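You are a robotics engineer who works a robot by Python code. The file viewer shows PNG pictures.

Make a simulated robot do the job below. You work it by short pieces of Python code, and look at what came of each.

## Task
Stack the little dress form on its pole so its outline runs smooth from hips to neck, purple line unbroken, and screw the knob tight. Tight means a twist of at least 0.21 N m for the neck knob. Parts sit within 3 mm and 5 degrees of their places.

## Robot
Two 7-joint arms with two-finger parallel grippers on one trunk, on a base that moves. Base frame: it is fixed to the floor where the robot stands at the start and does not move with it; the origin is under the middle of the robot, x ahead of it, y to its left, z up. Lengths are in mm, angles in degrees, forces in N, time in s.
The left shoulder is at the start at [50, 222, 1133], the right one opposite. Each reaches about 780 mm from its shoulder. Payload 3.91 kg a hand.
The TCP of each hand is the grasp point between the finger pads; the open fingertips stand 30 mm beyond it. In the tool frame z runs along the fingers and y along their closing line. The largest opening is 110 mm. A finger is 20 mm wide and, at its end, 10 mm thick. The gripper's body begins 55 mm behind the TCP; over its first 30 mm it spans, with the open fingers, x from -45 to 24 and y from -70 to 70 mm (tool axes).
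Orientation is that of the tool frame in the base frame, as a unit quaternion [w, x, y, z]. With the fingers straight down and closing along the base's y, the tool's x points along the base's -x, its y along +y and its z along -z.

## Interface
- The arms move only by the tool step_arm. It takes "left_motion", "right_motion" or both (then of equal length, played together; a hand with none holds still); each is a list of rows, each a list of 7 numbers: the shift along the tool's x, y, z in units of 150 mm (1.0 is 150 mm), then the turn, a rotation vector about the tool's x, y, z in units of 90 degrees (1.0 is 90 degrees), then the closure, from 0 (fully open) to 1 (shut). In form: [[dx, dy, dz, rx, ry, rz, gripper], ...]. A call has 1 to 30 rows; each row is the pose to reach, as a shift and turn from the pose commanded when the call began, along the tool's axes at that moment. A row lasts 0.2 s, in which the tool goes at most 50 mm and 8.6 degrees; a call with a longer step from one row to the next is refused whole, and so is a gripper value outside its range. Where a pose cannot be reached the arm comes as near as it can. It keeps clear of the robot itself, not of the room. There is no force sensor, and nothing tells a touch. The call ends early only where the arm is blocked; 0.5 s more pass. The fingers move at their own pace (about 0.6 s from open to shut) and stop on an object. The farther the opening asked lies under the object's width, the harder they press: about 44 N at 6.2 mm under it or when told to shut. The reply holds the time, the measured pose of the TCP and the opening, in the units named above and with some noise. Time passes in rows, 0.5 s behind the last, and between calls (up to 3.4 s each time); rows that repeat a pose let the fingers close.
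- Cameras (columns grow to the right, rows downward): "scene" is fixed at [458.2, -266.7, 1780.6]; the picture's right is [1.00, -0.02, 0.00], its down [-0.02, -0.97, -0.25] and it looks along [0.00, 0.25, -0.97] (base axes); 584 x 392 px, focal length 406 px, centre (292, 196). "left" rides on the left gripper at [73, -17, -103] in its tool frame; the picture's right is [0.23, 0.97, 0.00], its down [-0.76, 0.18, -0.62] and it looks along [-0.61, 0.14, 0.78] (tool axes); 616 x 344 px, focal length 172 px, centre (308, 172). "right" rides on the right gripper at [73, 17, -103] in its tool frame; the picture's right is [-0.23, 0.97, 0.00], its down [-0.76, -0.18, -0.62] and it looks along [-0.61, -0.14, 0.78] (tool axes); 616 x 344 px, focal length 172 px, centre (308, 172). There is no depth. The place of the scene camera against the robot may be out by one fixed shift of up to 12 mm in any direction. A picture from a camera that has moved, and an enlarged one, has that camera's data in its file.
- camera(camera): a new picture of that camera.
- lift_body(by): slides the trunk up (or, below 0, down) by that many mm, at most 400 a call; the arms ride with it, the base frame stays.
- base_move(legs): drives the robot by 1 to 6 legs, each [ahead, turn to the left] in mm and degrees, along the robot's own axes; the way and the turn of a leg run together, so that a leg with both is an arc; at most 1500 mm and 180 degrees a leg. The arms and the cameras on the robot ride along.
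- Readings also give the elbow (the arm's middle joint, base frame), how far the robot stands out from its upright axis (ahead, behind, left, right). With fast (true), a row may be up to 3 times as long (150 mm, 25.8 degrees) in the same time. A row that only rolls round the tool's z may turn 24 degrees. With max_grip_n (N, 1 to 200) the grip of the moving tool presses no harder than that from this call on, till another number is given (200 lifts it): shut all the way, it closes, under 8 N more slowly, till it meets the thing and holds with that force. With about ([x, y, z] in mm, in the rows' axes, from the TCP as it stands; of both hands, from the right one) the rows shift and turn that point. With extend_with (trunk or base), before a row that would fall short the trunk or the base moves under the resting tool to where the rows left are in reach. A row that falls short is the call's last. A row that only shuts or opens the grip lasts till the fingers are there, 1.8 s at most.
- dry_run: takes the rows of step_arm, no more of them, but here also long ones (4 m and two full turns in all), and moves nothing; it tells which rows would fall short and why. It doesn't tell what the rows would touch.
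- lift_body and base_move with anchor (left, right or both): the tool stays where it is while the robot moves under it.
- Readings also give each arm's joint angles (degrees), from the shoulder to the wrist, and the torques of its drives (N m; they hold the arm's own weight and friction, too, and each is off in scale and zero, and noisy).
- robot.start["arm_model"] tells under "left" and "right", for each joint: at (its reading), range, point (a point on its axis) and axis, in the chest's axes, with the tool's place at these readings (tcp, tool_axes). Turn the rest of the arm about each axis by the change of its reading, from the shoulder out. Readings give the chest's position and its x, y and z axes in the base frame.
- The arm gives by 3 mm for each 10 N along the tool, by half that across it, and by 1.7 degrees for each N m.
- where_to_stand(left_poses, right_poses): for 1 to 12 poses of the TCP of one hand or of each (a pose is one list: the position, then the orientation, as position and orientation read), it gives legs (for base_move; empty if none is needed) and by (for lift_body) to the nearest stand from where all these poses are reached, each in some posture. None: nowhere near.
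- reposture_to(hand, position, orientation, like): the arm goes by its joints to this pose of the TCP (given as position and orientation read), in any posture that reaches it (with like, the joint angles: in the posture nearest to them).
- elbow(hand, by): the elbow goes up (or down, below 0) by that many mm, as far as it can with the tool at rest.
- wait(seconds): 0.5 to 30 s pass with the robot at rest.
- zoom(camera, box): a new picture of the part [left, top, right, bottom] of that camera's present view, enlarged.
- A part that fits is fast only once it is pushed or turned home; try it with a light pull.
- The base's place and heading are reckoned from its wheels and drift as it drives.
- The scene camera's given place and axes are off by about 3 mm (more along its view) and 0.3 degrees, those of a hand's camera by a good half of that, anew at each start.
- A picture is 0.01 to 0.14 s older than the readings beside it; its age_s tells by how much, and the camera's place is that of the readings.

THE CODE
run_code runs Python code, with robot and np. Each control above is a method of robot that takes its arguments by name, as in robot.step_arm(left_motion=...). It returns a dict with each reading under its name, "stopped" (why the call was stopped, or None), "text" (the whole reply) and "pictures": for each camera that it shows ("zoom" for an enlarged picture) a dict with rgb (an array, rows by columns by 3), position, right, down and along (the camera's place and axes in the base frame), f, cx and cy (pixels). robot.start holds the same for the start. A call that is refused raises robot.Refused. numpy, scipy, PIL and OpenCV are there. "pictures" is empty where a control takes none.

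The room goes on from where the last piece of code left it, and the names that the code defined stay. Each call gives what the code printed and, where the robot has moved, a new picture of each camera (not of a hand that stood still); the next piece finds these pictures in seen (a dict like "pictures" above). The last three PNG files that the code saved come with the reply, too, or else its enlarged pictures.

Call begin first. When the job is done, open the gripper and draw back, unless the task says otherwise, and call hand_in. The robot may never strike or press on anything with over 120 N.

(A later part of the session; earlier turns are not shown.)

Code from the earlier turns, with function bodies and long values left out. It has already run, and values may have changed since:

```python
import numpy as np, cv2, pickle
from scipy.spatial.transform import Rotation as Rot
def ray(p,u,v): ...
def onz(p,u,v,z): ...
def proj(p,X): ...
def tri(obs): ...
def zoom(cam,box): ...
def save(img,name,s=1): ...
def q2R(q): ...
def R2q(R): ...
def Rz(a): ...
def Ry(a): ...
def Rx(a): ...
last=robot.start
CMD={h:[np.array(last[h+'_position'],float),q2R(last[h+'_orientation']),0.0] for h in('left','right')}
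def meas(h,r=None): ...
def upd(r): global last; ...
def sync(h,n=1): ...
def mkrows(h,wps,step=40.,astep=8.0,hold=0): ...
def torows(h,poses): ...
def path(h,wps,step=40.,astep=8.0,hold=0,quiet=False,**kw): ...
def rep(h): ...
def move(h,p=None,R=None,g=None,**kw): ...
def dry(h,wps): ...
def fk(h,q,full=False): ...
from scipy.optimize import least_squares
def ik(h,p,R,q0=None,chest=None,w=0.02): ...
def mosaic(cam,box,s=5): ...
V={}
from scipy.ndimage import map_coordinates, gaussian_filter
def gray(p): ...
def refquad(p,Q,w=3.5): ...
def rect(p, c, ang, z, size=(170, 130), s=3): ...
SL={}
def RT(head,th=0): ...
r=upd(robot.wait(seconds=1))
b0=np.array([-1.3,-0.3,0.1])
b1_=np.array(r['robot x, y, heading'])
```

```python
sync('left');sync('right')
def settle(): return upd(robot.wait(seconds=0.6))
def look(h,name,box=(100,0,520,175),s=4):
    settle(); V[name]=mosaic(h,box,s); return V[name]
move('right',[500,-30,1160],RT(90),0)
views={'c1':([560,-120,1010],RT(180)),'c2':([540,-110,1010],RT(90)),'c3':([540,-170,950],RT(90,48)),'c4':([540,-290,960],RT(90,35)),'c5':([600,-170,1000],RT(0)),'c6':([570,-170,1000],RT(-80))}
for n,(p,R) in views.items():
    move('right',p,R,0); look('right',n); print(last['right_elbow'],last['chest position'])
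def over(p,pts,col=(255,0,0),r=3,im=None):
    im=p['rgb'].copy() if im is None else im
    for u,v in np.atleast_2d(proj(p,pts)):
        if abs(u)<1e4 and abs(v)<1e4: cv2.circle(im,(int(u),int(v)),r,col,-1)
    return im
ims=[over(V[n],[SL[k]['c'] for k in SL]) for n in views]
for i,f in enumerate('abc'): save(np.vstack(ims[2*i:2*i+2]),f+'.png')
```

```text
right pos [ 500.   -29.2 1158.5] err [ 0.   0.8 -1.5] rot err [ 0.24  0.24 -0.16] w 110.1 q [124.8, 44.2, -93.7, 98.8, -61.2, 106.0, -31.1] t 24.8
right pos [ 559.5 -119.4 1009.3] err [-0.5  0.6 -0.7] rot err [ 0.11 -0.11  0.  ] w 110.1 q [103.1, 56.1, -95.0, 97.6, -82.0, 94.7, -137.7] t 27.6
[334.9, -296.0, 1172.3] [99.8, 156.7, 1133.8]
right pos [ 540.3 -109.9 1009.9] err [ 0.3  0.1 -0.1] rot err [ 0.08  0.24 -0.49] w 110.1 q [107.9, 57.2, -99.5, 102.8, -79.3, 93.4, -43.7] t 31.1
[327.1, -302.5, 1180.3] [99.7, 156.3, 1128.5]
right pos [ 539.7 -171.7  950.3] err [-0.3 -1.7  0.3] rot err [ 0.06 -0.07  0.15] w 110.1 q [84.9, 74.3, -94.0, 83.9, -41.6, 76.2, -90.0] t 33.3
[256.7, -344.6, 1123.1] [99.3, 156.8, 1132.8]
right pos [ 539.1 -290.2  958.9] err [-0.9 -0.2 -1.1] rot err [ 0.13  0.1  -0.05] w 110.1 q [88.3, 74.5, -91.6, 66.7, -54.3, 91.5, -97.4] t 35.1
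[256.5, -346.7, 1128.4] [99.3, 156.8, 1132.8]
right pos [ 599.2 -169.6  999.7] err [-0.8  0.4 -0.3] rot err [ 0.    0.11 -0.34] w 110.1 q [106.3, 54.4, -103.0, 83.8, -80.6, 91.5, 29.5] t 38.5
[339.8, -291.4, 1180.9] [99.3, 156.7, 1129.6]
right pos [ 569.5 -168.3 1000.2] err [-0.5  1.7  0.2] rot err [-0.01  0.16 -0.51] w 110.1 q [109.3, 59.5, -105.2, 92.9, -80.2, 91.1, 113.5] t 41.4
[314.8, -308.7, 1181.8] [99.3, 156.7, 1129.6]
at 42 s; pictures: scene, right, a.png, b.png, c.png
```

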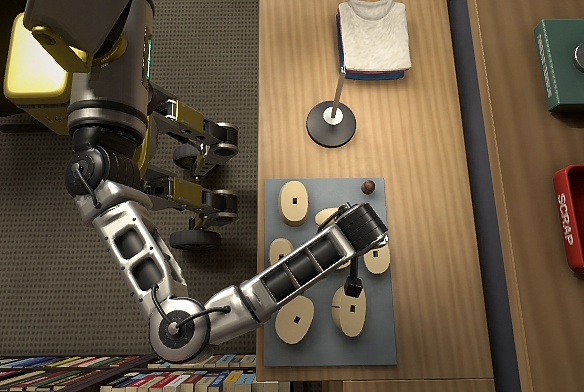

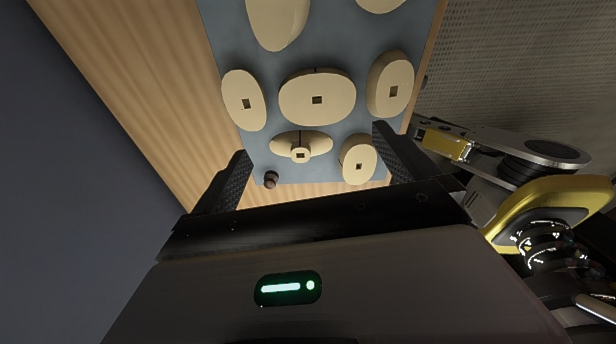

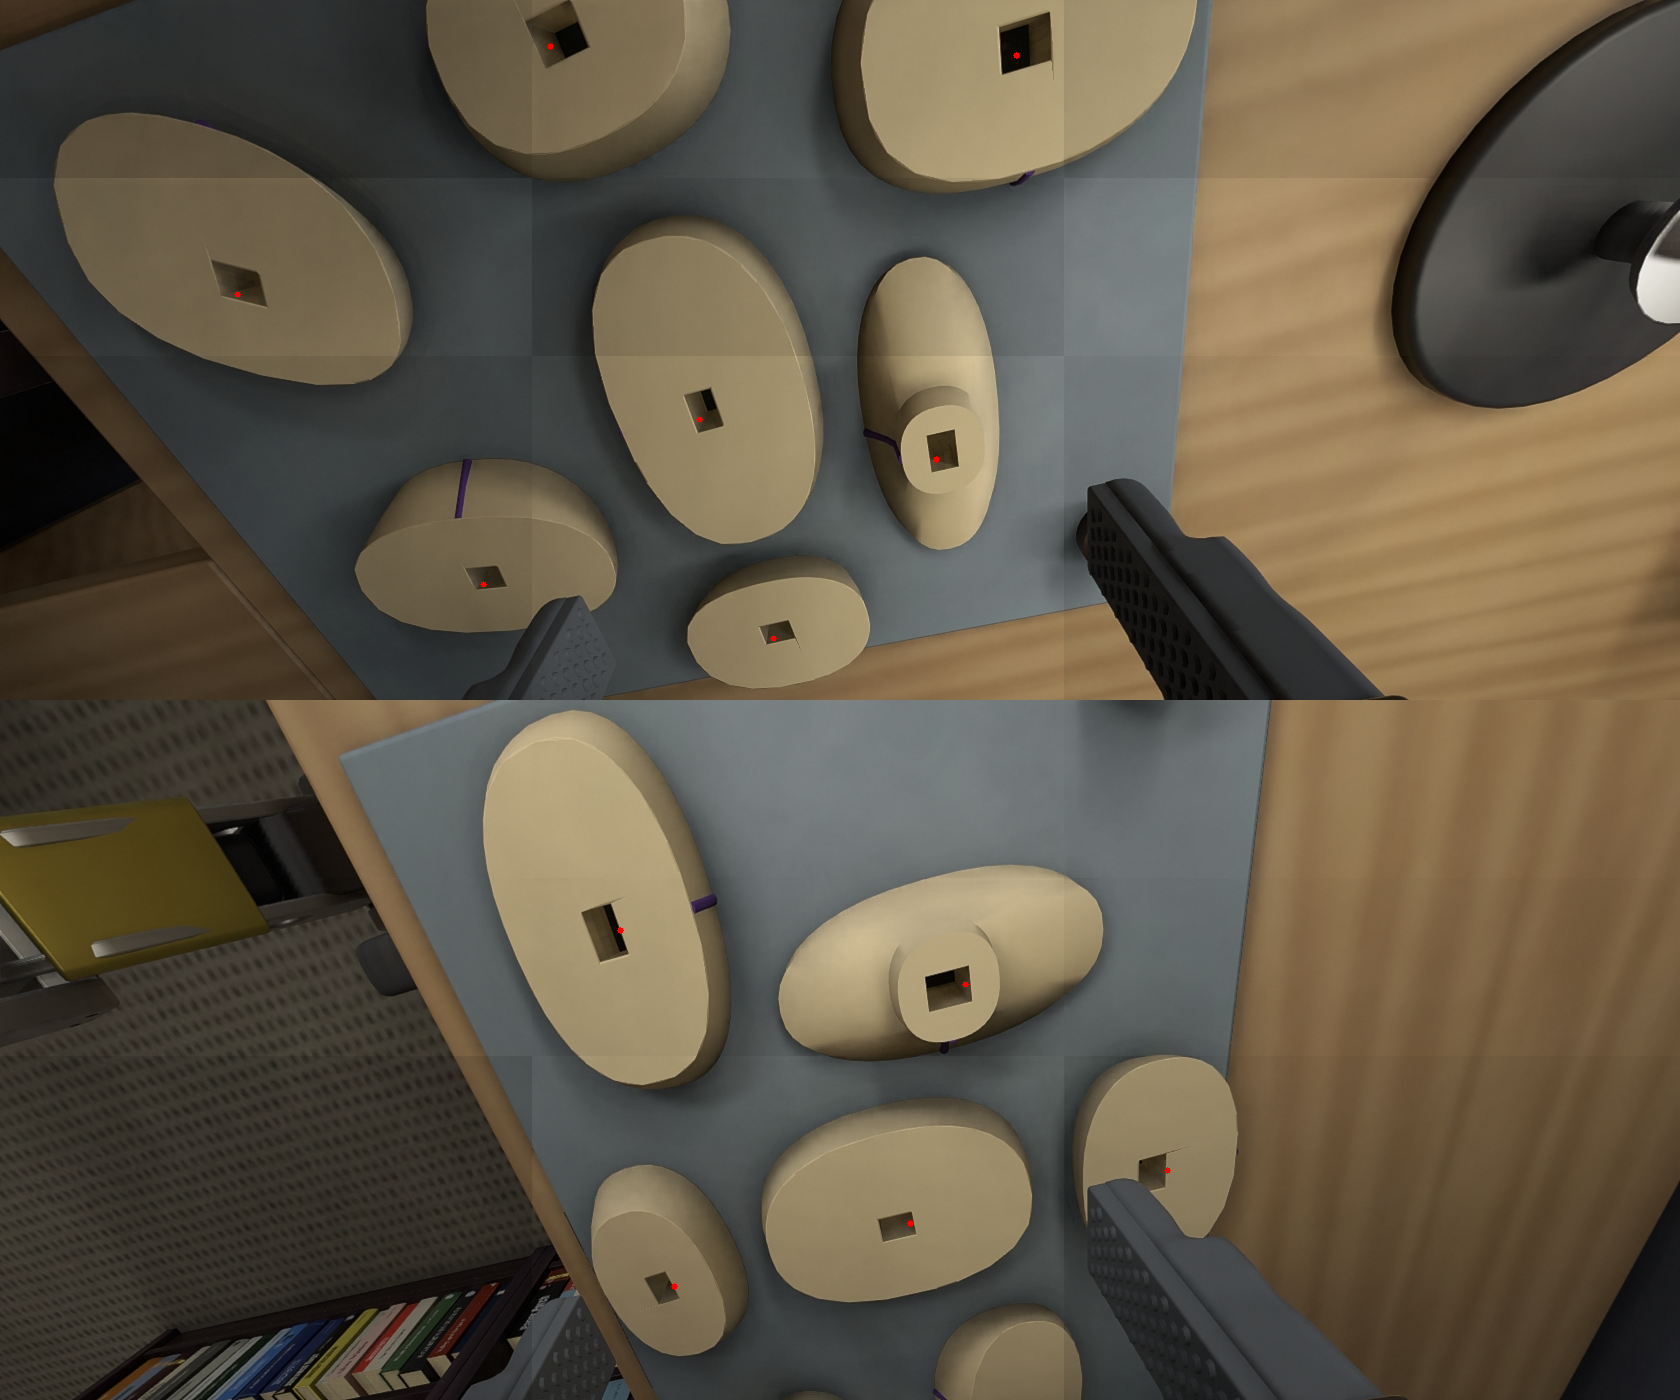

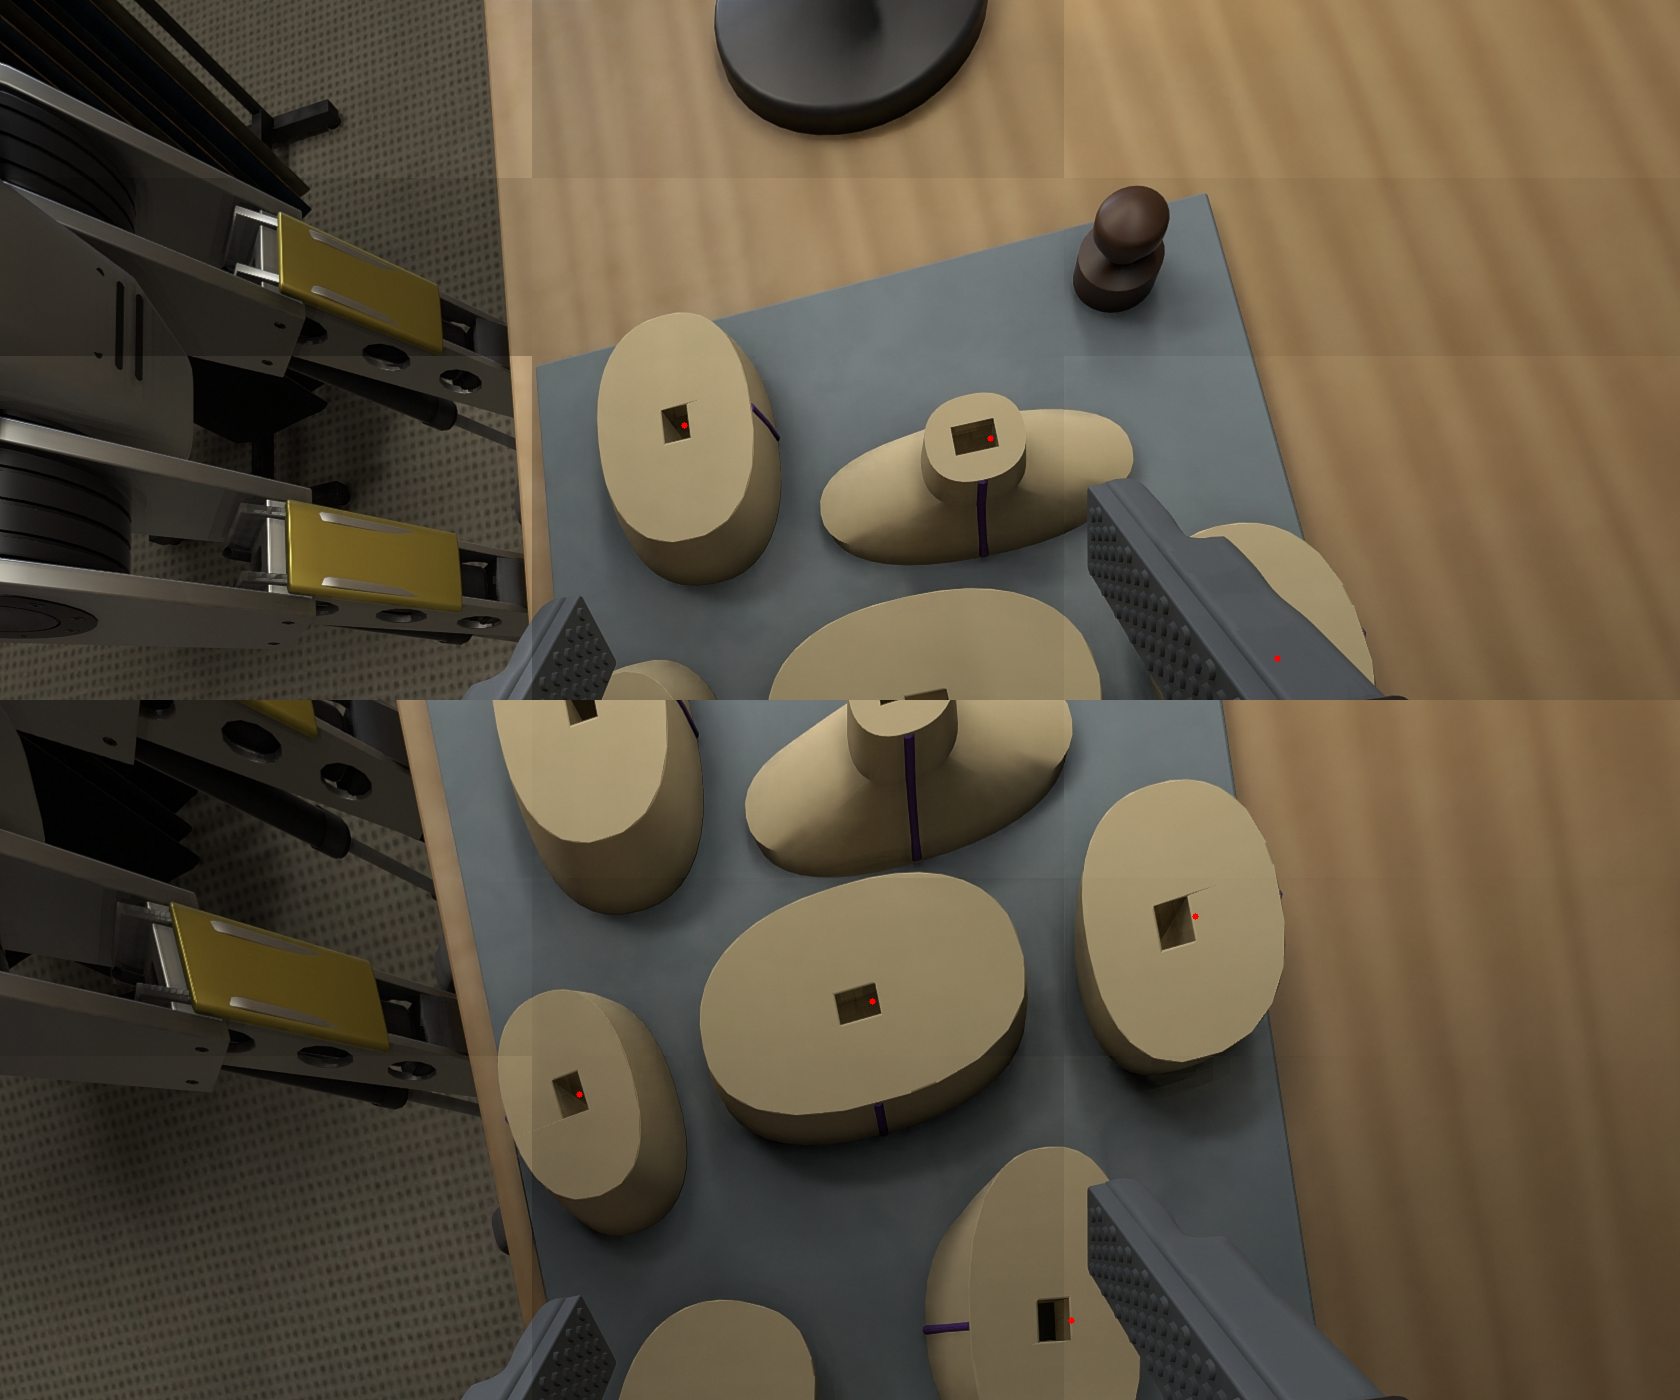

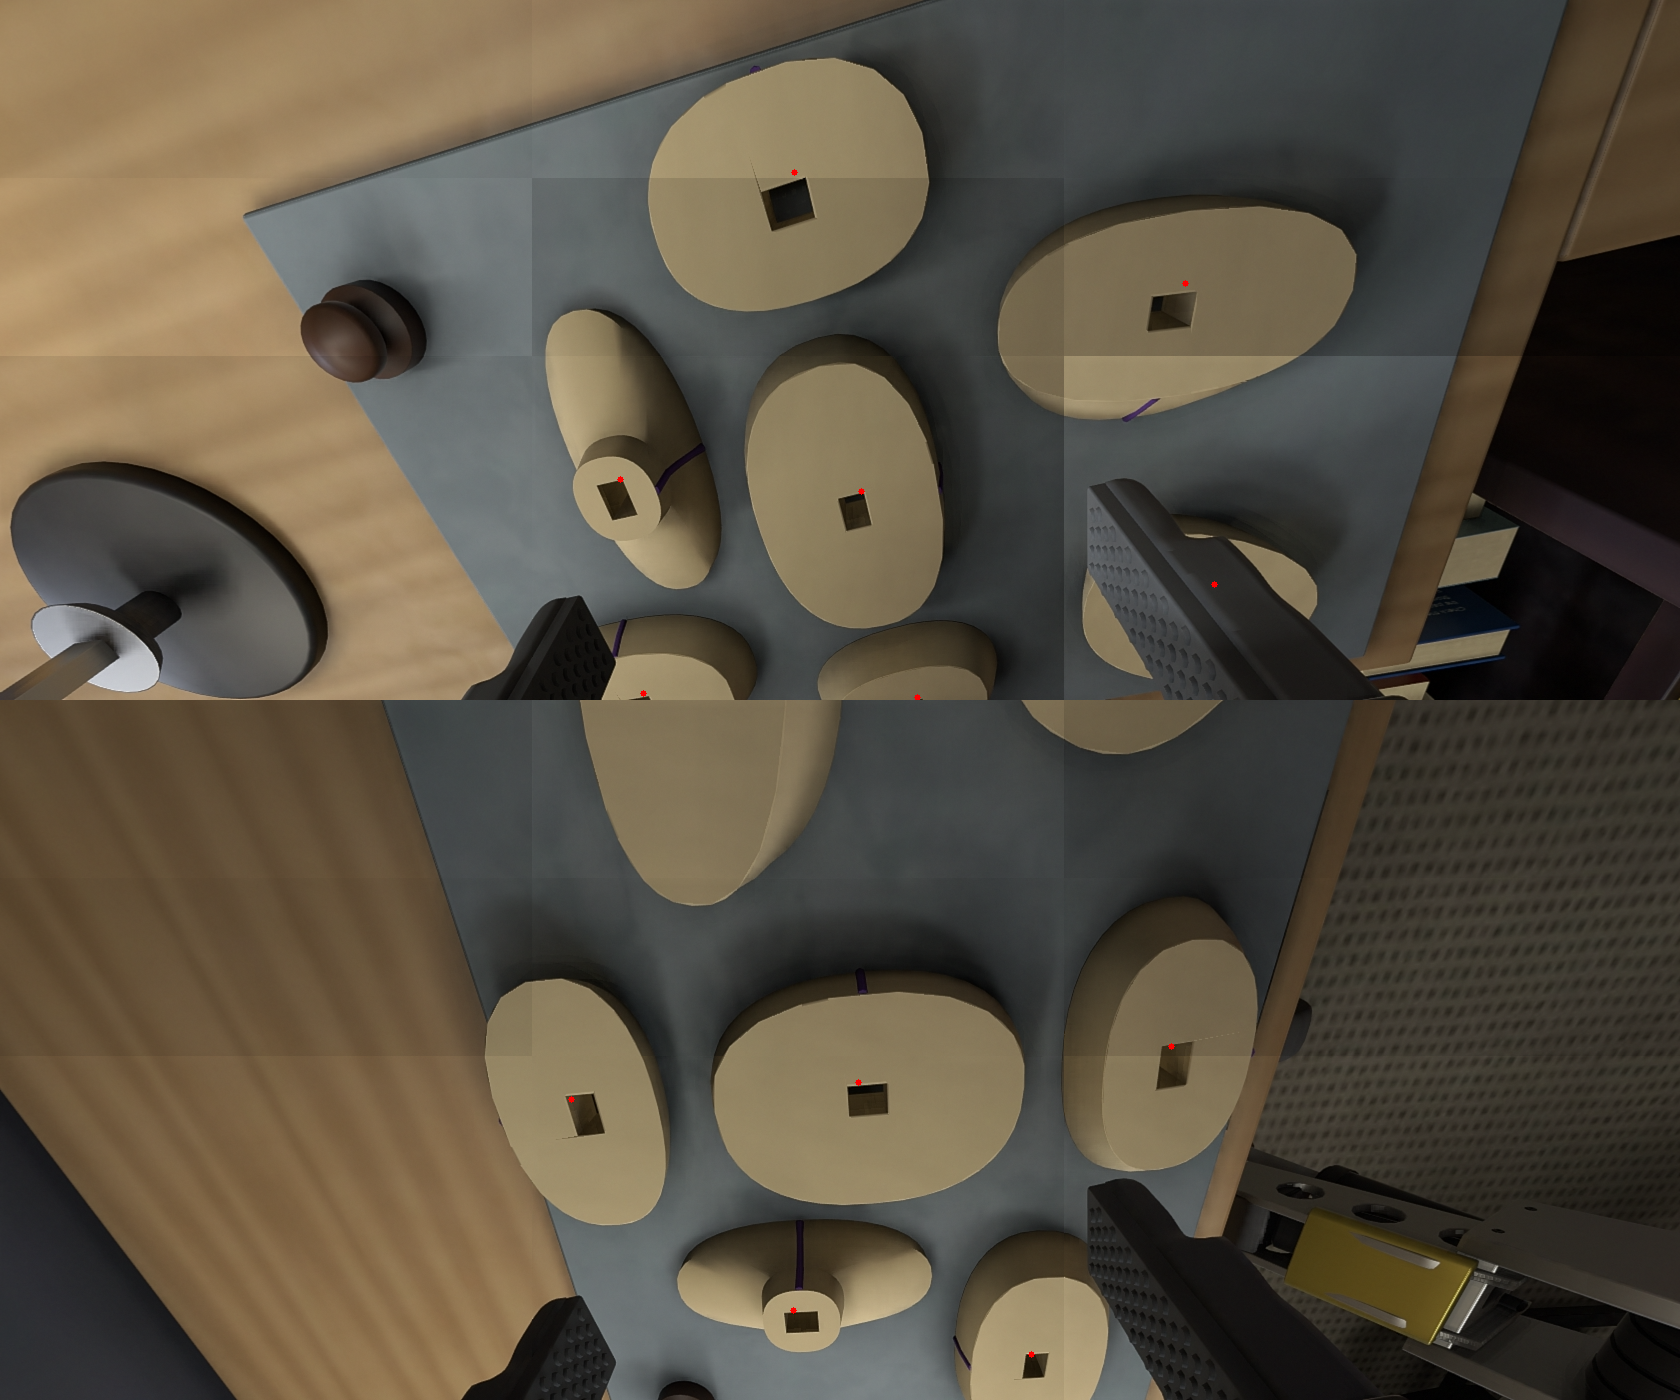

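```python
print('black foot on floor',onz(V['c3'],335,120,0),onz(V['c3'],345,495,0))
HW,HD=14.7,10.7
def holeC(c,ang,w=HW,d=HD):
    f=np.array([np.cos(np.radians(ang)),np.sin(np.radians(ang)),0]); l=np.cross([0,0,1],f)
    return np.array([c+f*d/2*a+l*w/2*b for a,b in((1,1),(1,-1),(-1,-1),(-1,1))])
cen={'c1':dict(A=(1026,43),B=(558,34),C=(704,410),D=(778,633),E=(239,283),F=(486,578),N=(943,451)),
'c2':dict(A=(605,232),B=(662,588),C=(897,526),N=(949,288)),
'c3':dict(A=(677,423),N=(975,436)),
'c4':dict(B=(571,394),C=(858,304),D=(1175,223),F=(1054,620)),
'c5':dict(C=(855,512),D=(789,204),F=(1172,311),N=(617,500)),
'c6':dict(A=(1036,666),B=(1175,365),C=(868,399),D=(585,414),N=(802,622))}
OB=[]
for v,d in cen.items():
    for k,uv in d.items():
        Q=proj(V[v],holeC(SL[k]['c']+[-5,3,0],SL[k]['ang'])); Q+=np.array(uv)-Q.mean(0)
        Q=refquad(V[v],Q); Q=refquad(V[v],Q,2.5); OB.append((v,k,Q))
def corr(p,x,dp=None):
    P=dict(p); B=np.stack([p['right'],p['down'],p['along']],1); U,_,Wt=np.linalg.svd(B); B=U@Wt
    pos=p['position']+B@x[3:6]; B=B@Rot.from_rotvec(np.radians(x[:3])).as_matrix()
    if dp is not None:
        B=Rot.from_rotvec(np.radians(dp[:3])).as_matrix()@B; pos=pos+dp[3:]
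    P['position']=pos;P['right'],P['down'],P['along']=B.T
    return P
ks='ABCDEFN'; vs=list(cen)
def res(x):
    out=[]
    S_=x[6:34].reshape(7,4); D_=x[36:].reshape(-1,6)
    for v,k,Q in OB:
        s=S_[ks.index(k)]
        out.append(((proj(corr(V[v],x[:6],D_[vs.index(v)]),holeC(s[:3],s[3],x[34],x[35]))-Q)/0.6).ravel())
    out.append((D_/[.08,.08,.08,.2,.2,.2]).ravel()); out.append(x[:6]/[.3,.3,.3,2,2,2])
    return np.concatenate(out)
x0=np.r_[np.zeros(6),np.concatenate([np.r_[SL[k]['c']+[-5,3,0],SL[k]['ang']] for k in ks]),HW,HD,np.zeros(6*len(vs))]
s=least_squares(res,x0,loss='soft_l1'); x=s.x
print('handeye',x[:6],'sd',np.sqrt(np.diag(np.linalg.inv(s.jac.T@s.jac)))[:6],'hole',x[34:36]); print(x[6:34].reshape(7,4)); print(x[36:].reshape(-1,6)); print('rms',np.sqrt(np.mean(res(x)[:len(OB)*8]**2))*.6)
HE={'right':x[:6].copy(),'left':np.zeros(6)}
SL0=SL; SL={k:dict(c=x[6+4*i:9+4*i].copy(),ang=x[9+4*i]) for i,k in enumerate(ks)}
```

```text
black foot on floor [-468.89 1390.11    0.  ] [-472.04  528.28    0.  ]
handeye [ 0.2   0.03 -0.02  0.15 -0.46 -3.49] sd [0.09 0.1  0.14 0.4  0.6  1.17] hole [14.76 10.74]
[[ 477.48  -40.44  836.68   -0.36]
 [ 443.84 -174.55  836.58  185.28]
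 [ 555.44 -169.25  836.73  -88.88]
 [ 662.35 -170.24  836.74    1.76]
 [ 477.06 -307.3   844.93  153.61]
 [ 602.57 -291.68  836.96  172.82]
 [ 587.41  -81.44  850.73  -90.39]]
[[-0.01 -0.23 -0.11  0.13 -0.02  0.14]
 [ 0.08 -0.09  0.03  0.04  0.07 -0.22]
 [-0.02  0.05  0.03 -0.06 -0.05  0.01]
 [ 0.04  0.01  0.06 -0.02 -0.02  0.46]
 [ 0.01 -0.07 -0.02  0.02  0.01 -0.26]
 [ 0.03  0.07  0.04 -0.1   0.02 -0.01]]
rms 0.2653929627287671
at 42 s; pictures: none, as the robot has not moved
```

```python
def cam(p,h='right'): return corr(p,HE[h])
print('mat corner',tri([(cam(V['c3']),1207,194),(cam(V['c5']),244,215)]),tri([(cam(V['c3']),536,367),(cam(V['c2']),340,58)]))
path('right',[([540,-120,1080],RT(90),0),([560,0,1150],RT(90,48),0)])
pv={'p1':[570,90,1145],'p2':[520,130,1140],'p3':[620,130,1140],'p4':[571,146,1140]}
ims=[]
for n,p in pv.items():
    move('right',p,RT(90,48),0); settle()
    u,v=proj(robot.camera(camera='right')['pictures']['right'],[571,165,1075])
    V[n]=mosaic('right',[u-50,v-35,u+50,v+50],6); ims.append(V[n]['rgb'][:505,:595])
save(np.vstack([np.hstack(ims[:2]),np.hstack(ims[2:])]),'a.png')
```

```text
mat corner (array([702.3 ,  21.79, 808.44]), [array([0.1, 0.4]), array([-0.4,  0.2])]) (array([404.26,  24.01, 808.6 ]), [array([-0.6,  0. ]), array([ 0.7, -0.3])])
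right pos [ 559.7    0.8 1150.8] err [-0.3  0.8  0.8] rot err [ 0.06 -0.    0.  ] w 110.1 q [102.8, 54.9, -79.8, 91.1, -45.6, 78.2, -48.0] t 48.5
right pos [ 571.7   89.7 1146.6] err [ 1.7 -0.3  1.6] rot err [-0.09  0.15  0.07] w 110.1 q [103.8, 42.8, -82.6, 90.0, -48.9, 69.2, -40.9] t 49.5
right pos [ 520.1  131.6 1140.7] err [0.1 1.6 0.7] rot err [-0.02 -0.07 -0.03] w 110.1 q [105.3, 43.0, -83.3, 103.1, -52.6, 61.1, -29.7] t 50.9
right pos [ 622.1  130.  1137.6] err [ 2.1  0.  -2.4] rot err [-0.02  0.16  0.25] w 110.1 q [102.0, 30.9, -83.2, 74.4, -49.7, 70.4, -45.7] t 52.5
right pos [ 570.6  146.2 1138.3] err [-0.4  0.2 -1.7] rot err [-0.2   0.04  0.11] w 110.1 q [103.6, 35.3, -83.5, 89.5, -52.1, 63.9, -35.8] t 53.9
at 54 s; pictures: scene, right, a.png
```

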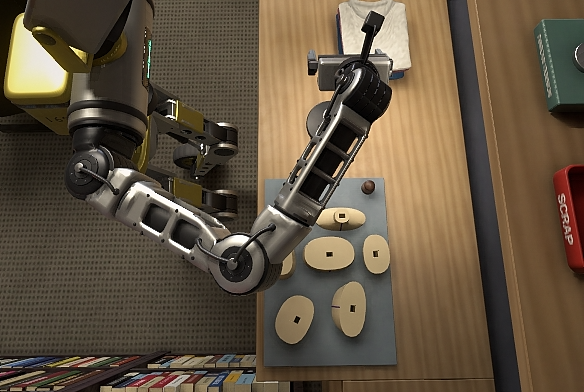

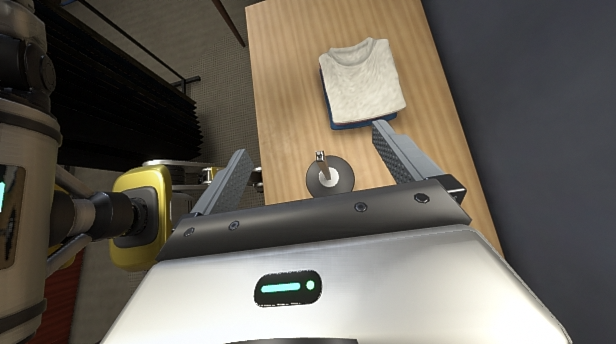

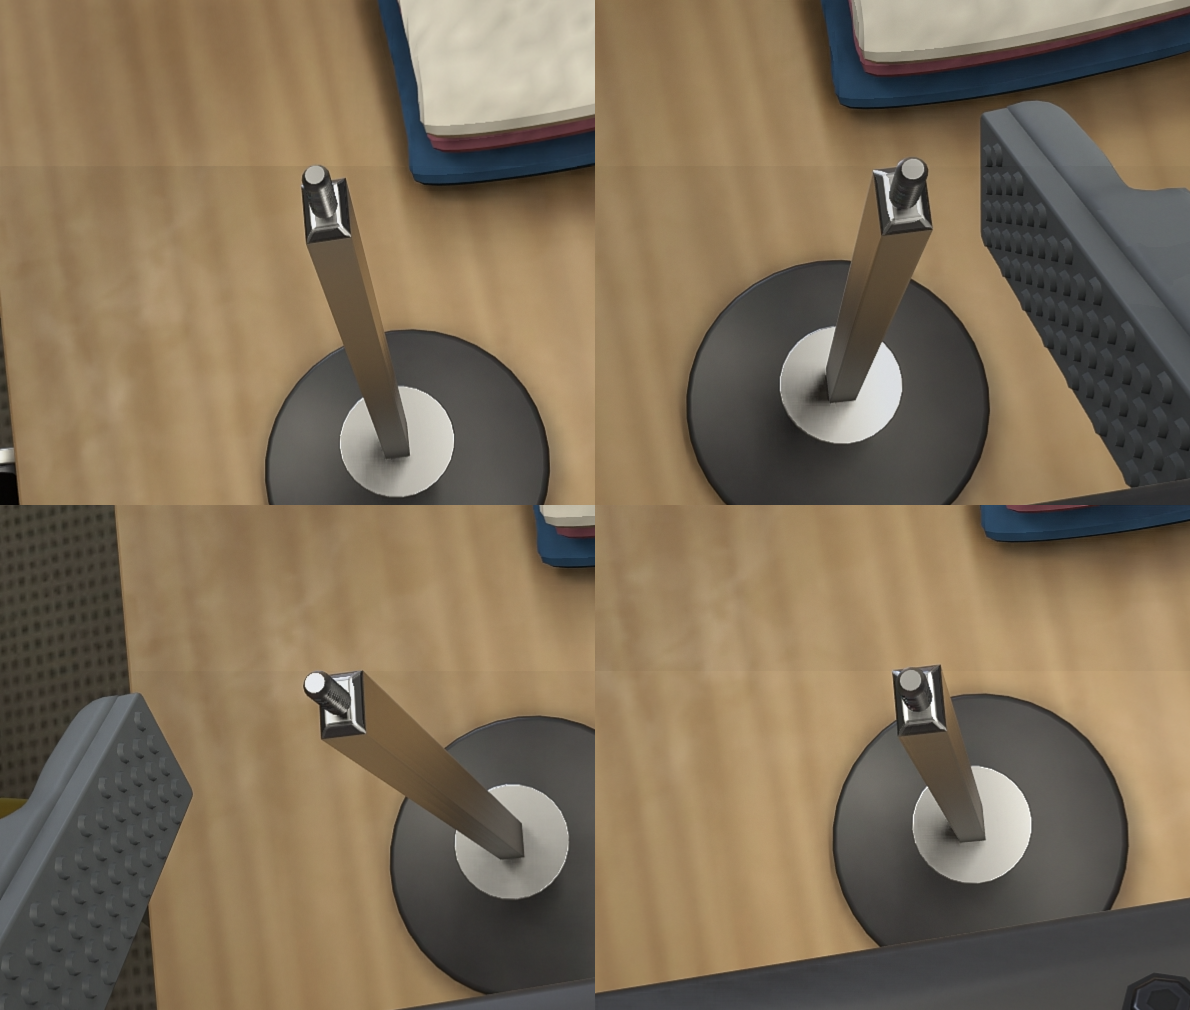

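```python
cs={'p1':(325,205),'p2':(305,198),'p3':(338,200),'p4':(323,195)}
ims=[]
for n,(u,v) in cs.items():
    im=cv2.resize(V[n]['rgb'][v-55:v+55,u-55:u+55],None,fx=5,fy=5,interpolation=cv2.INTER_CUBIC); ims.append(im)
save(np.vstack([np.hstack(ims[:2]),np.hstack(ims[2:])]),'a.png')
```

```text
at 54 s; pictures: a.png
```

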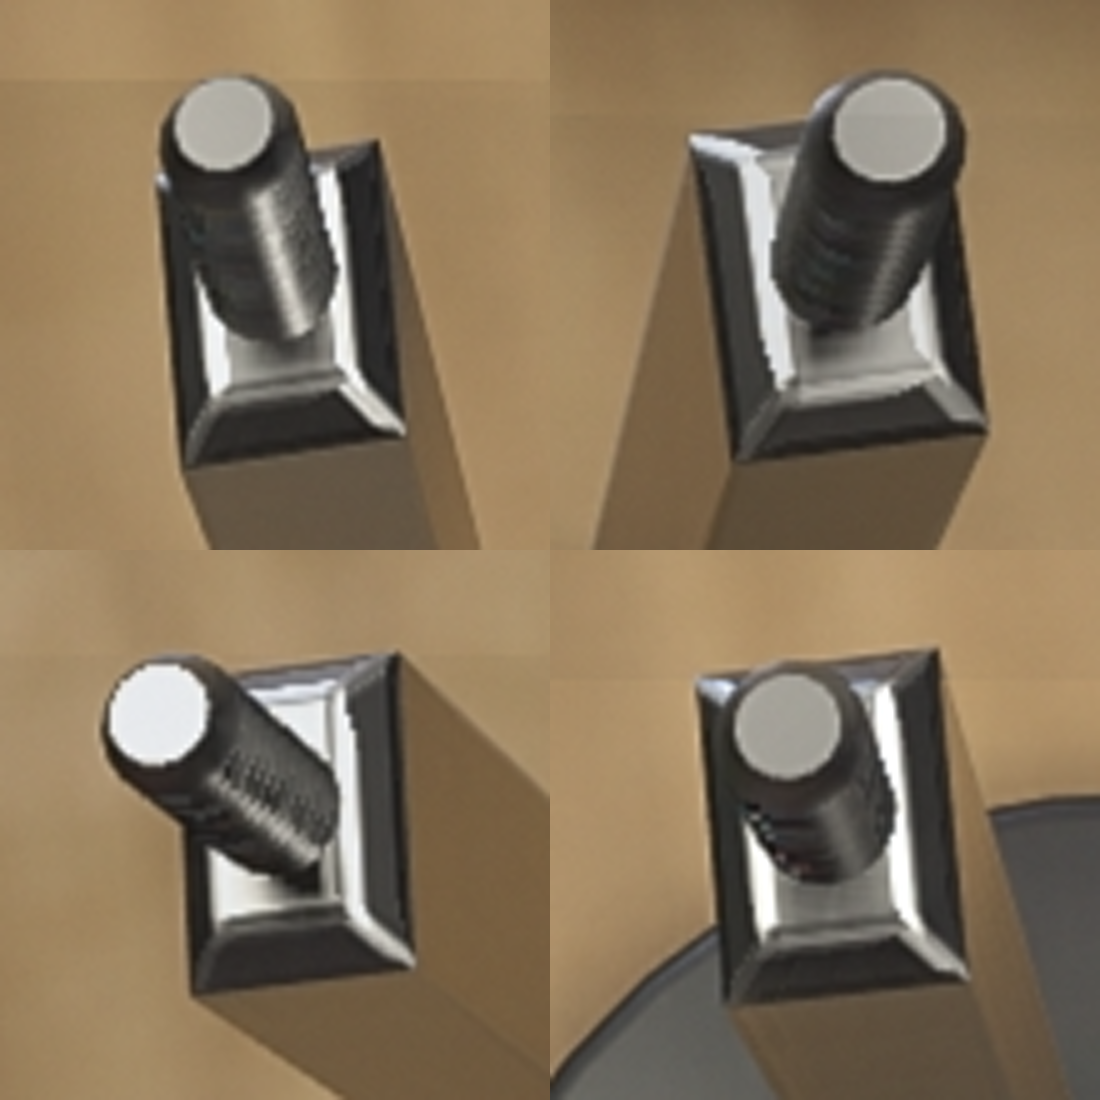

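```python
off={'p1':(0,0),'p2':(550,0),'p3':(0,550),'p4':(550,550)}
def T(d): return tri([(cam(V[n]),cs[n][0]-55+(u-off[n][0])/5,cs[n][1]-55+(v-off[n][1])/5) for n,(u,v) in d.items()])
tip=T({'p1':(223,124),'p2':(890,129),'p3':(158,714),'p4':(787,725)}); print('tip',tip)
c1=T({'p1':(184,470),'p2':(732,464),'p3':(192,996),'p4':(726,1004)});print(c1)
c2=T({'p1':(407,435),'p2':(989,433),'p3':(416,967),'p4':(971,979)});print(c2)
c3=T({'p1':(380,139),'p3':(400,652),'p4':(940,648)});print(c3)
c4=T({'p1':(155,175),'p2':(688,135),'p4':(694,677)});print(c4)
print('collar',tri([(cam(V['p1']),397,441),(cam(V['p2']),841-595,384.5),(cam(V['p3']),512,841.5-505),(cam(V['p4']),972-595,824.5-505)]))
print('bar foot corner',tri([(cam(V['p1']),409,455),(cam(V['p2']),855-595,399),(cam(V['p3']),523,856-505),(cam(V['p4']),985-595,839-505)]))
print('bar foot corner',tri([(cam(V['p1']),386,458),(cam(V['p2']),830-595,402),(cam(V['p3']),500,859-505),(cam(V['p4']),961-595,841-505)]))
print('disc',onz(cam(V['p2']),687-595,400,815),onz(cam(V['p2']),990-595,400,815))
print('edge',onz(cam(V['p3']),117,5,805),onz(cam(V['p3']),157,495,805))
print('table z',tri([(cam(V['c1']),205,561),(cam(V['c5']),1561,260)]))
```

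```text
tip (array([ 576.17,  171.12, 1080.63]), [array([-0.1,  0.4]), array([0.3, 3.7]), array([-1.4, -2.4]), array([ 0.9, -1.5])])
(array([ 570.82,  164.83, 1064.47]), [array([-0.5,  0.6]), array([0.6, 3. ]), array([-0.9, -2.7]), array([ 0.7, -0.7])])
(array([ 580.58,  164.01, 1064.63]), [array([-0.2,  0.7]), array([0.4, 2.8]), array([-1.2, -2.3]), array([ 0.9, -1.1])])
(array([ 581.69,  177.27, 1064.99]), [array([0.1, 1.6]), array([-1.3, -1. ]), array([ 1.2, -0.6])])
(array([ 571.72,  178.36, 1065.3 ]), [array([-0.9, -0.4]), array([0.7, 2.7]), array([ 0.1, -2.2])])
collar (array([576.19, 171.58, 860.79]), [array([0.1, 0.6]), array([0.3, 1.3]), array([-0.8, -1. ]), array([ 0.5, -0.8])])
bar foot corner (array([580.07, 164.73, 862.31]), [array([0.1, 0. ]), array([0. , 1.4]), array([-0.4, -1.1]), array([ 0.3, -0.3])])
bar foot corner (array([570.67, 165.46, 861.63]), [array([0.1, 0.1]), array([0.2, 1.2]), array([-0.3, -1.5]), array([0.1, 0.3])])
disc [513.54 185.37 815.  ] [639.48 161.94 815.  ]
edge [389.91 389.19 805.  ] [388.01 136.18 805.  ]
table z (array([ 575.94, -450.43,  798.91]), [array([ 2.1, -0.3]), array([2.6, 0.5])])
at 54 s; pictures: none, as the robot has not moved
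```

```python
SL['E']=dict(c=np.array([477.2,-313.3,836.7]),ang=152.6)
POLE=np.array([576.2,171.1]); PYAW=-4.7
# fingertips in the tool frame
p=cam(V['c1']); tp,tR=p['tcp']
for (u,v),y in (((1088,487),55),((1088,572),55),((580,597),-55),((615,662),-55)):
    o,d=ray(p,u,v); o=tR.T@(o-tp); d=tR.T@d; print('tip',o+d*(y-o[1])/d[1])
# table height by plane sweep
def hp(im):
    g=im.astype(float)[...,0]; g=np.log(g+5); return gaussian_filter(g,1.5)-gaussian_filter(g,8)
for a,b,c in (('c3','c5',(660,60)),('c3','c1',(610,65)),('p2','p3',(620,250)),('p1','p3',(500,250))):
    sc=[]
    zs=np.arange(798,813,.5)
    for z in zs:
        A=hp(rect(cam(V[a]),c,0,z,(40,40)));B=hp(rect(cam(V[b]),c,0,z,(40,40))); sc.append(np.corrcoef(A[10:-10,10:-10].ravel(),B[10:-10,10:-10].ravel())[0,1])
    print(a,b,zs[np.argmax(sc)],max(sc))
ims=[]
for k,v in (('C','c2'),('C','c6'),('C','c1'),('A','c3'),('A','c2'),('B','c6'),('D','c1'),('F','c1'),('N','c2')):
    im=rect(cam(V[v]),SL[k]['c'],SL[k]['ang'],808.6,size=(150,110)).copy()
    for x_ in range(-70,71,10): cv2.line(im,(225+3*x_,160),(225+3*x_,170),(255,0,0),1)
    for y in range(-50,51,10): cv2.line(im,(220,165+3*y),(230,165+3*y),(255,0,0),1)
    cv2.putText(im,k+' '+v,(5,25),0,1,(255,255,255),2); ims.append(im)
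save(np.vstack([np.hstack(ims[i*3:i*3+3]) for i in range(3)]),'a.png')
```

```text
tip [10.58 55.   26.84]
tip [-8.98 55.   26.83]
tip [  9.85 -55.    26.83]
tip [ -8.74 -55.    27.18]
c3 c5 807.5 0.14224958032958013
c3 c1 798.0 0.44162254065901596
p2 p3 798.0 0.15103303600968462
p1 p3 800.5 0.10230485906086523
at 54 s; pictures: a.png
```

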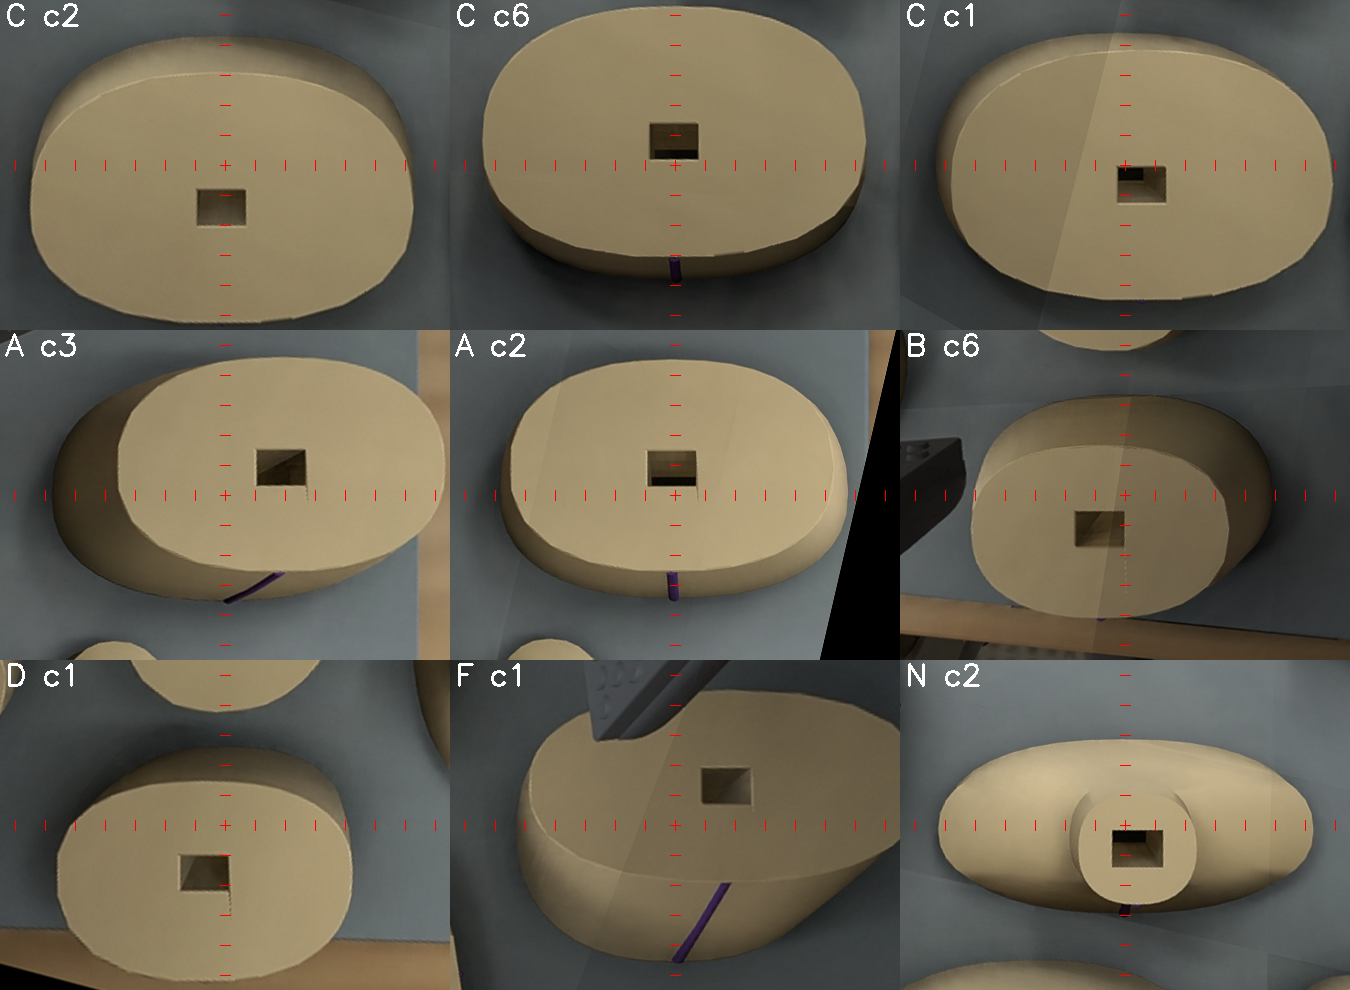

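```python
def G(w): return float(np.clip(1-w/110.,0,1))
def dirv(a): return np.array([np.cos(np.radians(a)),np.sin(np.radians(a)),0])
def fix(h,p,R,tol=0.4,n=3,atol=0.25,quiet=False):
    for i in range(n):
        pm,Rm=meas(h); e=np.array(p)-pm; er=Rot.from_matrix(R@Rm.T).as_rotvec()
        if np.linalg.norm(e)<tol and np.degrees(np.linalg.norm(er))<atol: break
        assert np.linalg.norm(e)<8 and np.degrees(np.linalg.norm(er))<3,(e,er)
        path(h,[(CMD[h][0]+e*0.9,Rot.from_rotvec(er*0.7).as_matrix()@CMD[h][1],None)],hold=1,quiet=True)
    pm,Rm=meas(h)
    if not quiet: print(h,'at',pm,'miss',pm-p,np.degrees(Rot.from_matrix(Rm@R.T).as_rotvec()),'cmd-meas',CMD[h][0]-pm,'w',last[h+'_width'])
def goto(h,p,R,g=None,**kw):
    move(h,p,R,g,quiet=True,hold=1,**kw); fix(h,np.array(p,float),R)
# front, back half depths at bottom / top
PROF=dict(C=((37,43),(35,40)),A=((35,40),(31,32.7)),B=((31,32.7),(26,25.5)),D=((26,25.5),(32.5,28.3)),E=((32.5,28.3),(45.3,30.5)),F=((45.3,30.5),(29.5,28.5)),N=((29.5,28.5),(16,16)))
MAT=808.6
k='C'; s=SL[k]; hd=s['ang']-90
gp=s['c']+dirv(s['ang'])*(-3); 
path('right',[([560,0,1150],RT(90,48),0),([555,-140,1020],RT(135),0),([gp[0],gp[1],930],RT(hd),G(86))])
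goto('right',[gp[0],gp[1],885],RT(hd),G(86),step=20)
V['t']=mosaic('right',[140,20,480,230],3); save(over(cam(V['t']),holeC(s['c'],s['ang']),r=2),'a.png')
```

```text
right pos [ 555.4 -166.2  929.7] err [ 0.02  0.05 -0.3 ] rot err [-0.    0.23 -0.21] w 86.0 q [92.8, 62.6, -95.2, 97.9, -89.0, 87.3, -144.9] t 59.2
right at [ 554.8 -165.2  884.4] miss [-0.58  1.05 -0.6 ] [-0.    0.23  0.14] cmd-meas [ 0.26 -0.39 -0.03] w 86.0
at 62 s; pictures: scene, right, a.png
```

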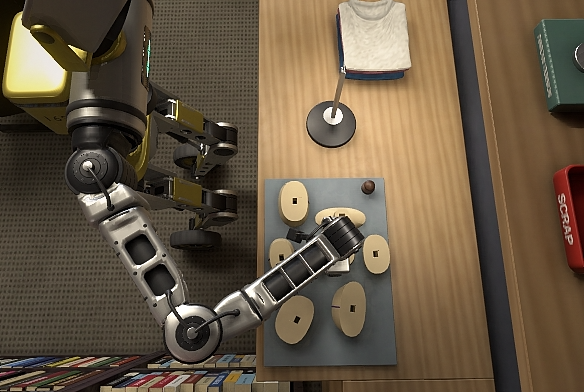

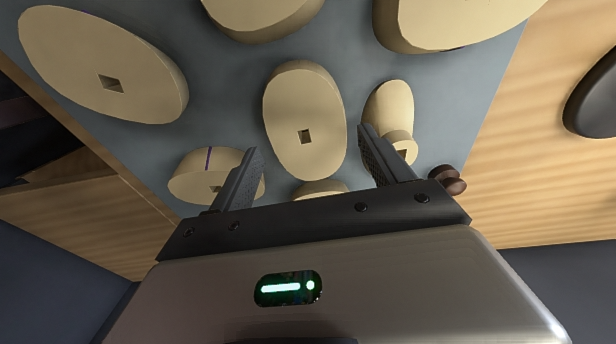

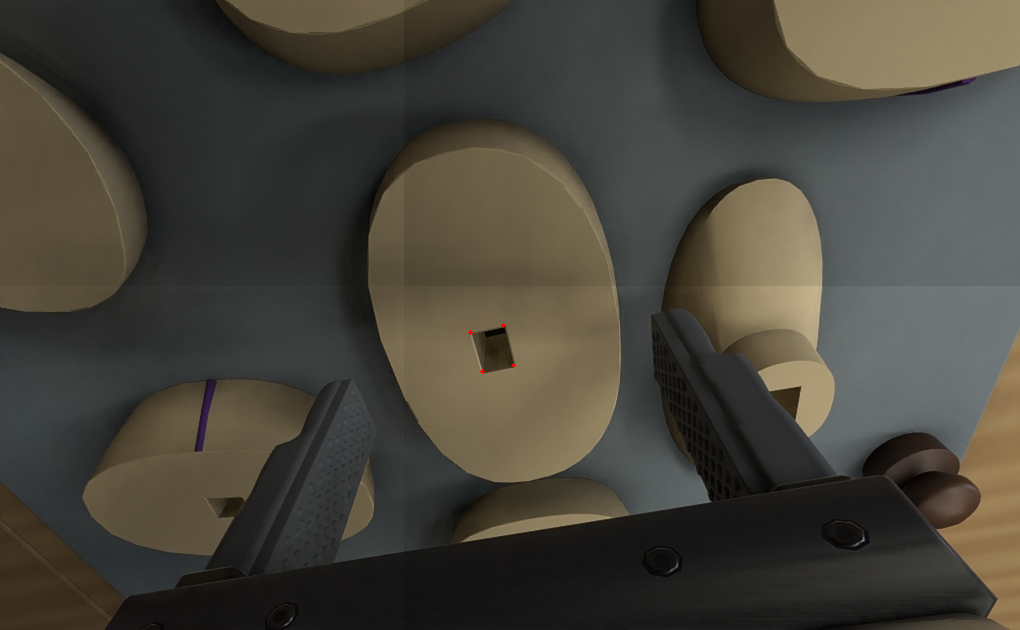

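```python
move('right',CMD['right'][0]+[0,0,-35],step=8,hold=1)
move('right',g=1.0,hold=6,max_grip_n=25)
move('right',CMD['right'][0]+[0,0,70],step=15,hold=1)
V['t']=mosaic('right',[140,20,480,230],3); save(V['t'],'a.png')
```

```text
right pos [ 555.4 -166.8  848.5] err [ 0.34 -1.21 -0.87] rot err [ 0.07  0.05 -0.25] w 86.0 q [83.3, 60.9, -98.8, 95.2, -94.5, 75.6, -145.4] t 63.4
right pos [ 554.3 -164.8  848. ] err [-0.76  0.79 -1.37] rot err [ 0.07  0.05 -0.25] w 79.6 q [83.3, 61.1, -98.8, 95.3, -94.6, 75.6, -145.3] t 65.1
right pos [ 552.7 -165.5  918.4] err [-2.36  0.09 -0.97] rot err [ 0.07  0.05 -0.25] w 79.6 q [89.9, 63.1, -94.5, 98.3, -90.6, 85.4, -145.2] t 66.5
at 66 s; pictures: scene, right, a.png
```

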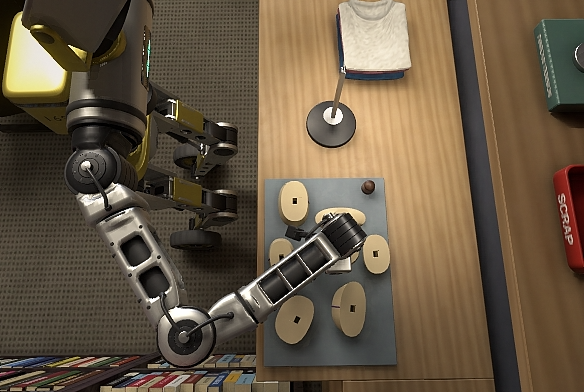

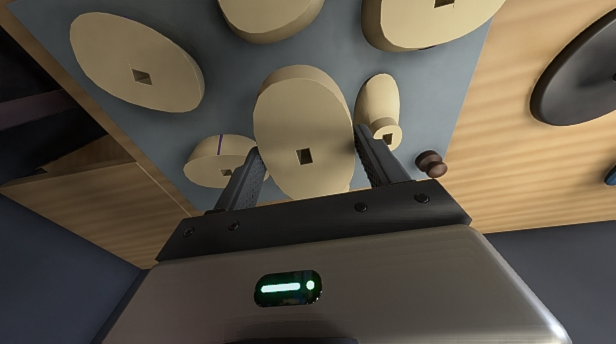

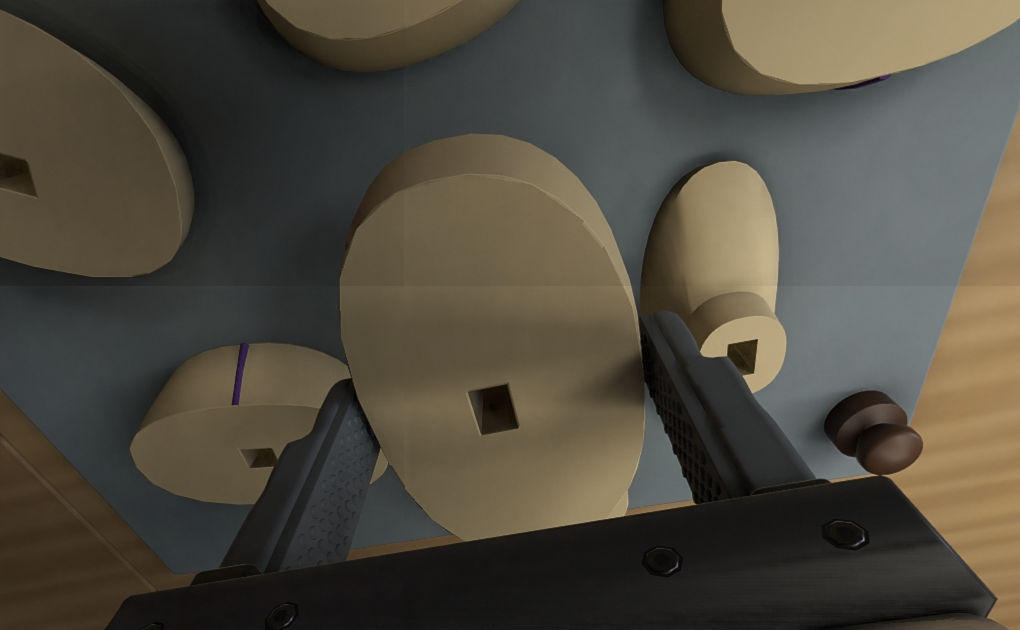

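```python
HD0=90+PYAW
ST=np.array([443.,130.])
path('right',[([460,-20,925],RT(110),None),([ST[0],ST[1],915],RT(HD0),None),([ST[0],ST[1],860],RT(HD0),None)],step=30,hold=1)
for z in (850,847,845,843.5):
    move('right',[ST[0],ST[1],z],step=4,hold=1); print(last['right_joint torques'])
```

```text
right pos [445.1 128.6 858.8] err [ 2.1 -1.4 -1.2] rot err [0.33 0.15 0.08] w 79.6 q [83.4, 22.3, -99.7, 112.4, -100.3, 80.9, 6.9] t 70.3
right pos [442.3 129.7 849.3] err [-0.7 -0.3 -0.7] rot err [0.17 0.16 0.08] w 79.6 q [82.3, 22.0, -100.5, 111.7, -101.6, 80.1, 6.9] t 71.4
[11.18, 0.32, 5.41, 1.7, -0.15, -0.07, 0.1]
right pos [443.3 131.7 846.9] err [ 0.3  1.7 -0.1] rot err [0.17 0.16 0.08] w 79.6 q [82.1, 22.0, -100.7, 111.6, -101.9, 79.9, 6.9] t 71.9
[11.3, -0.4, 5.87, 1.44, -0.12, 0.01, 0.05]
right pos [443.8 129.7 845.2] err [ 0.8 -0.3  0.2] rot err [0.17 0.16 0.08] w 79.6 q [81.9, 21.9, -100.9, 111.2, -102.2, 79.7, 6.6] t 72.4
[11.1, -0.4, 5.69, 1.5, -0.1, -0.01, 0.08]
right pos [445.5 129.2 842.2] err [ 2.5 -0.8 -1.3] rot err [0.17 0.16 0.08] w 79.6 q [81.7, 21.9, -101.0, 111.1, -102.3, 79.6, 6.6] t 72.9
[11.51, -0.47, 5.82, 1.36, -0.11, -0.03, 0.05]
at 73 s; pictures: scene, right
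```

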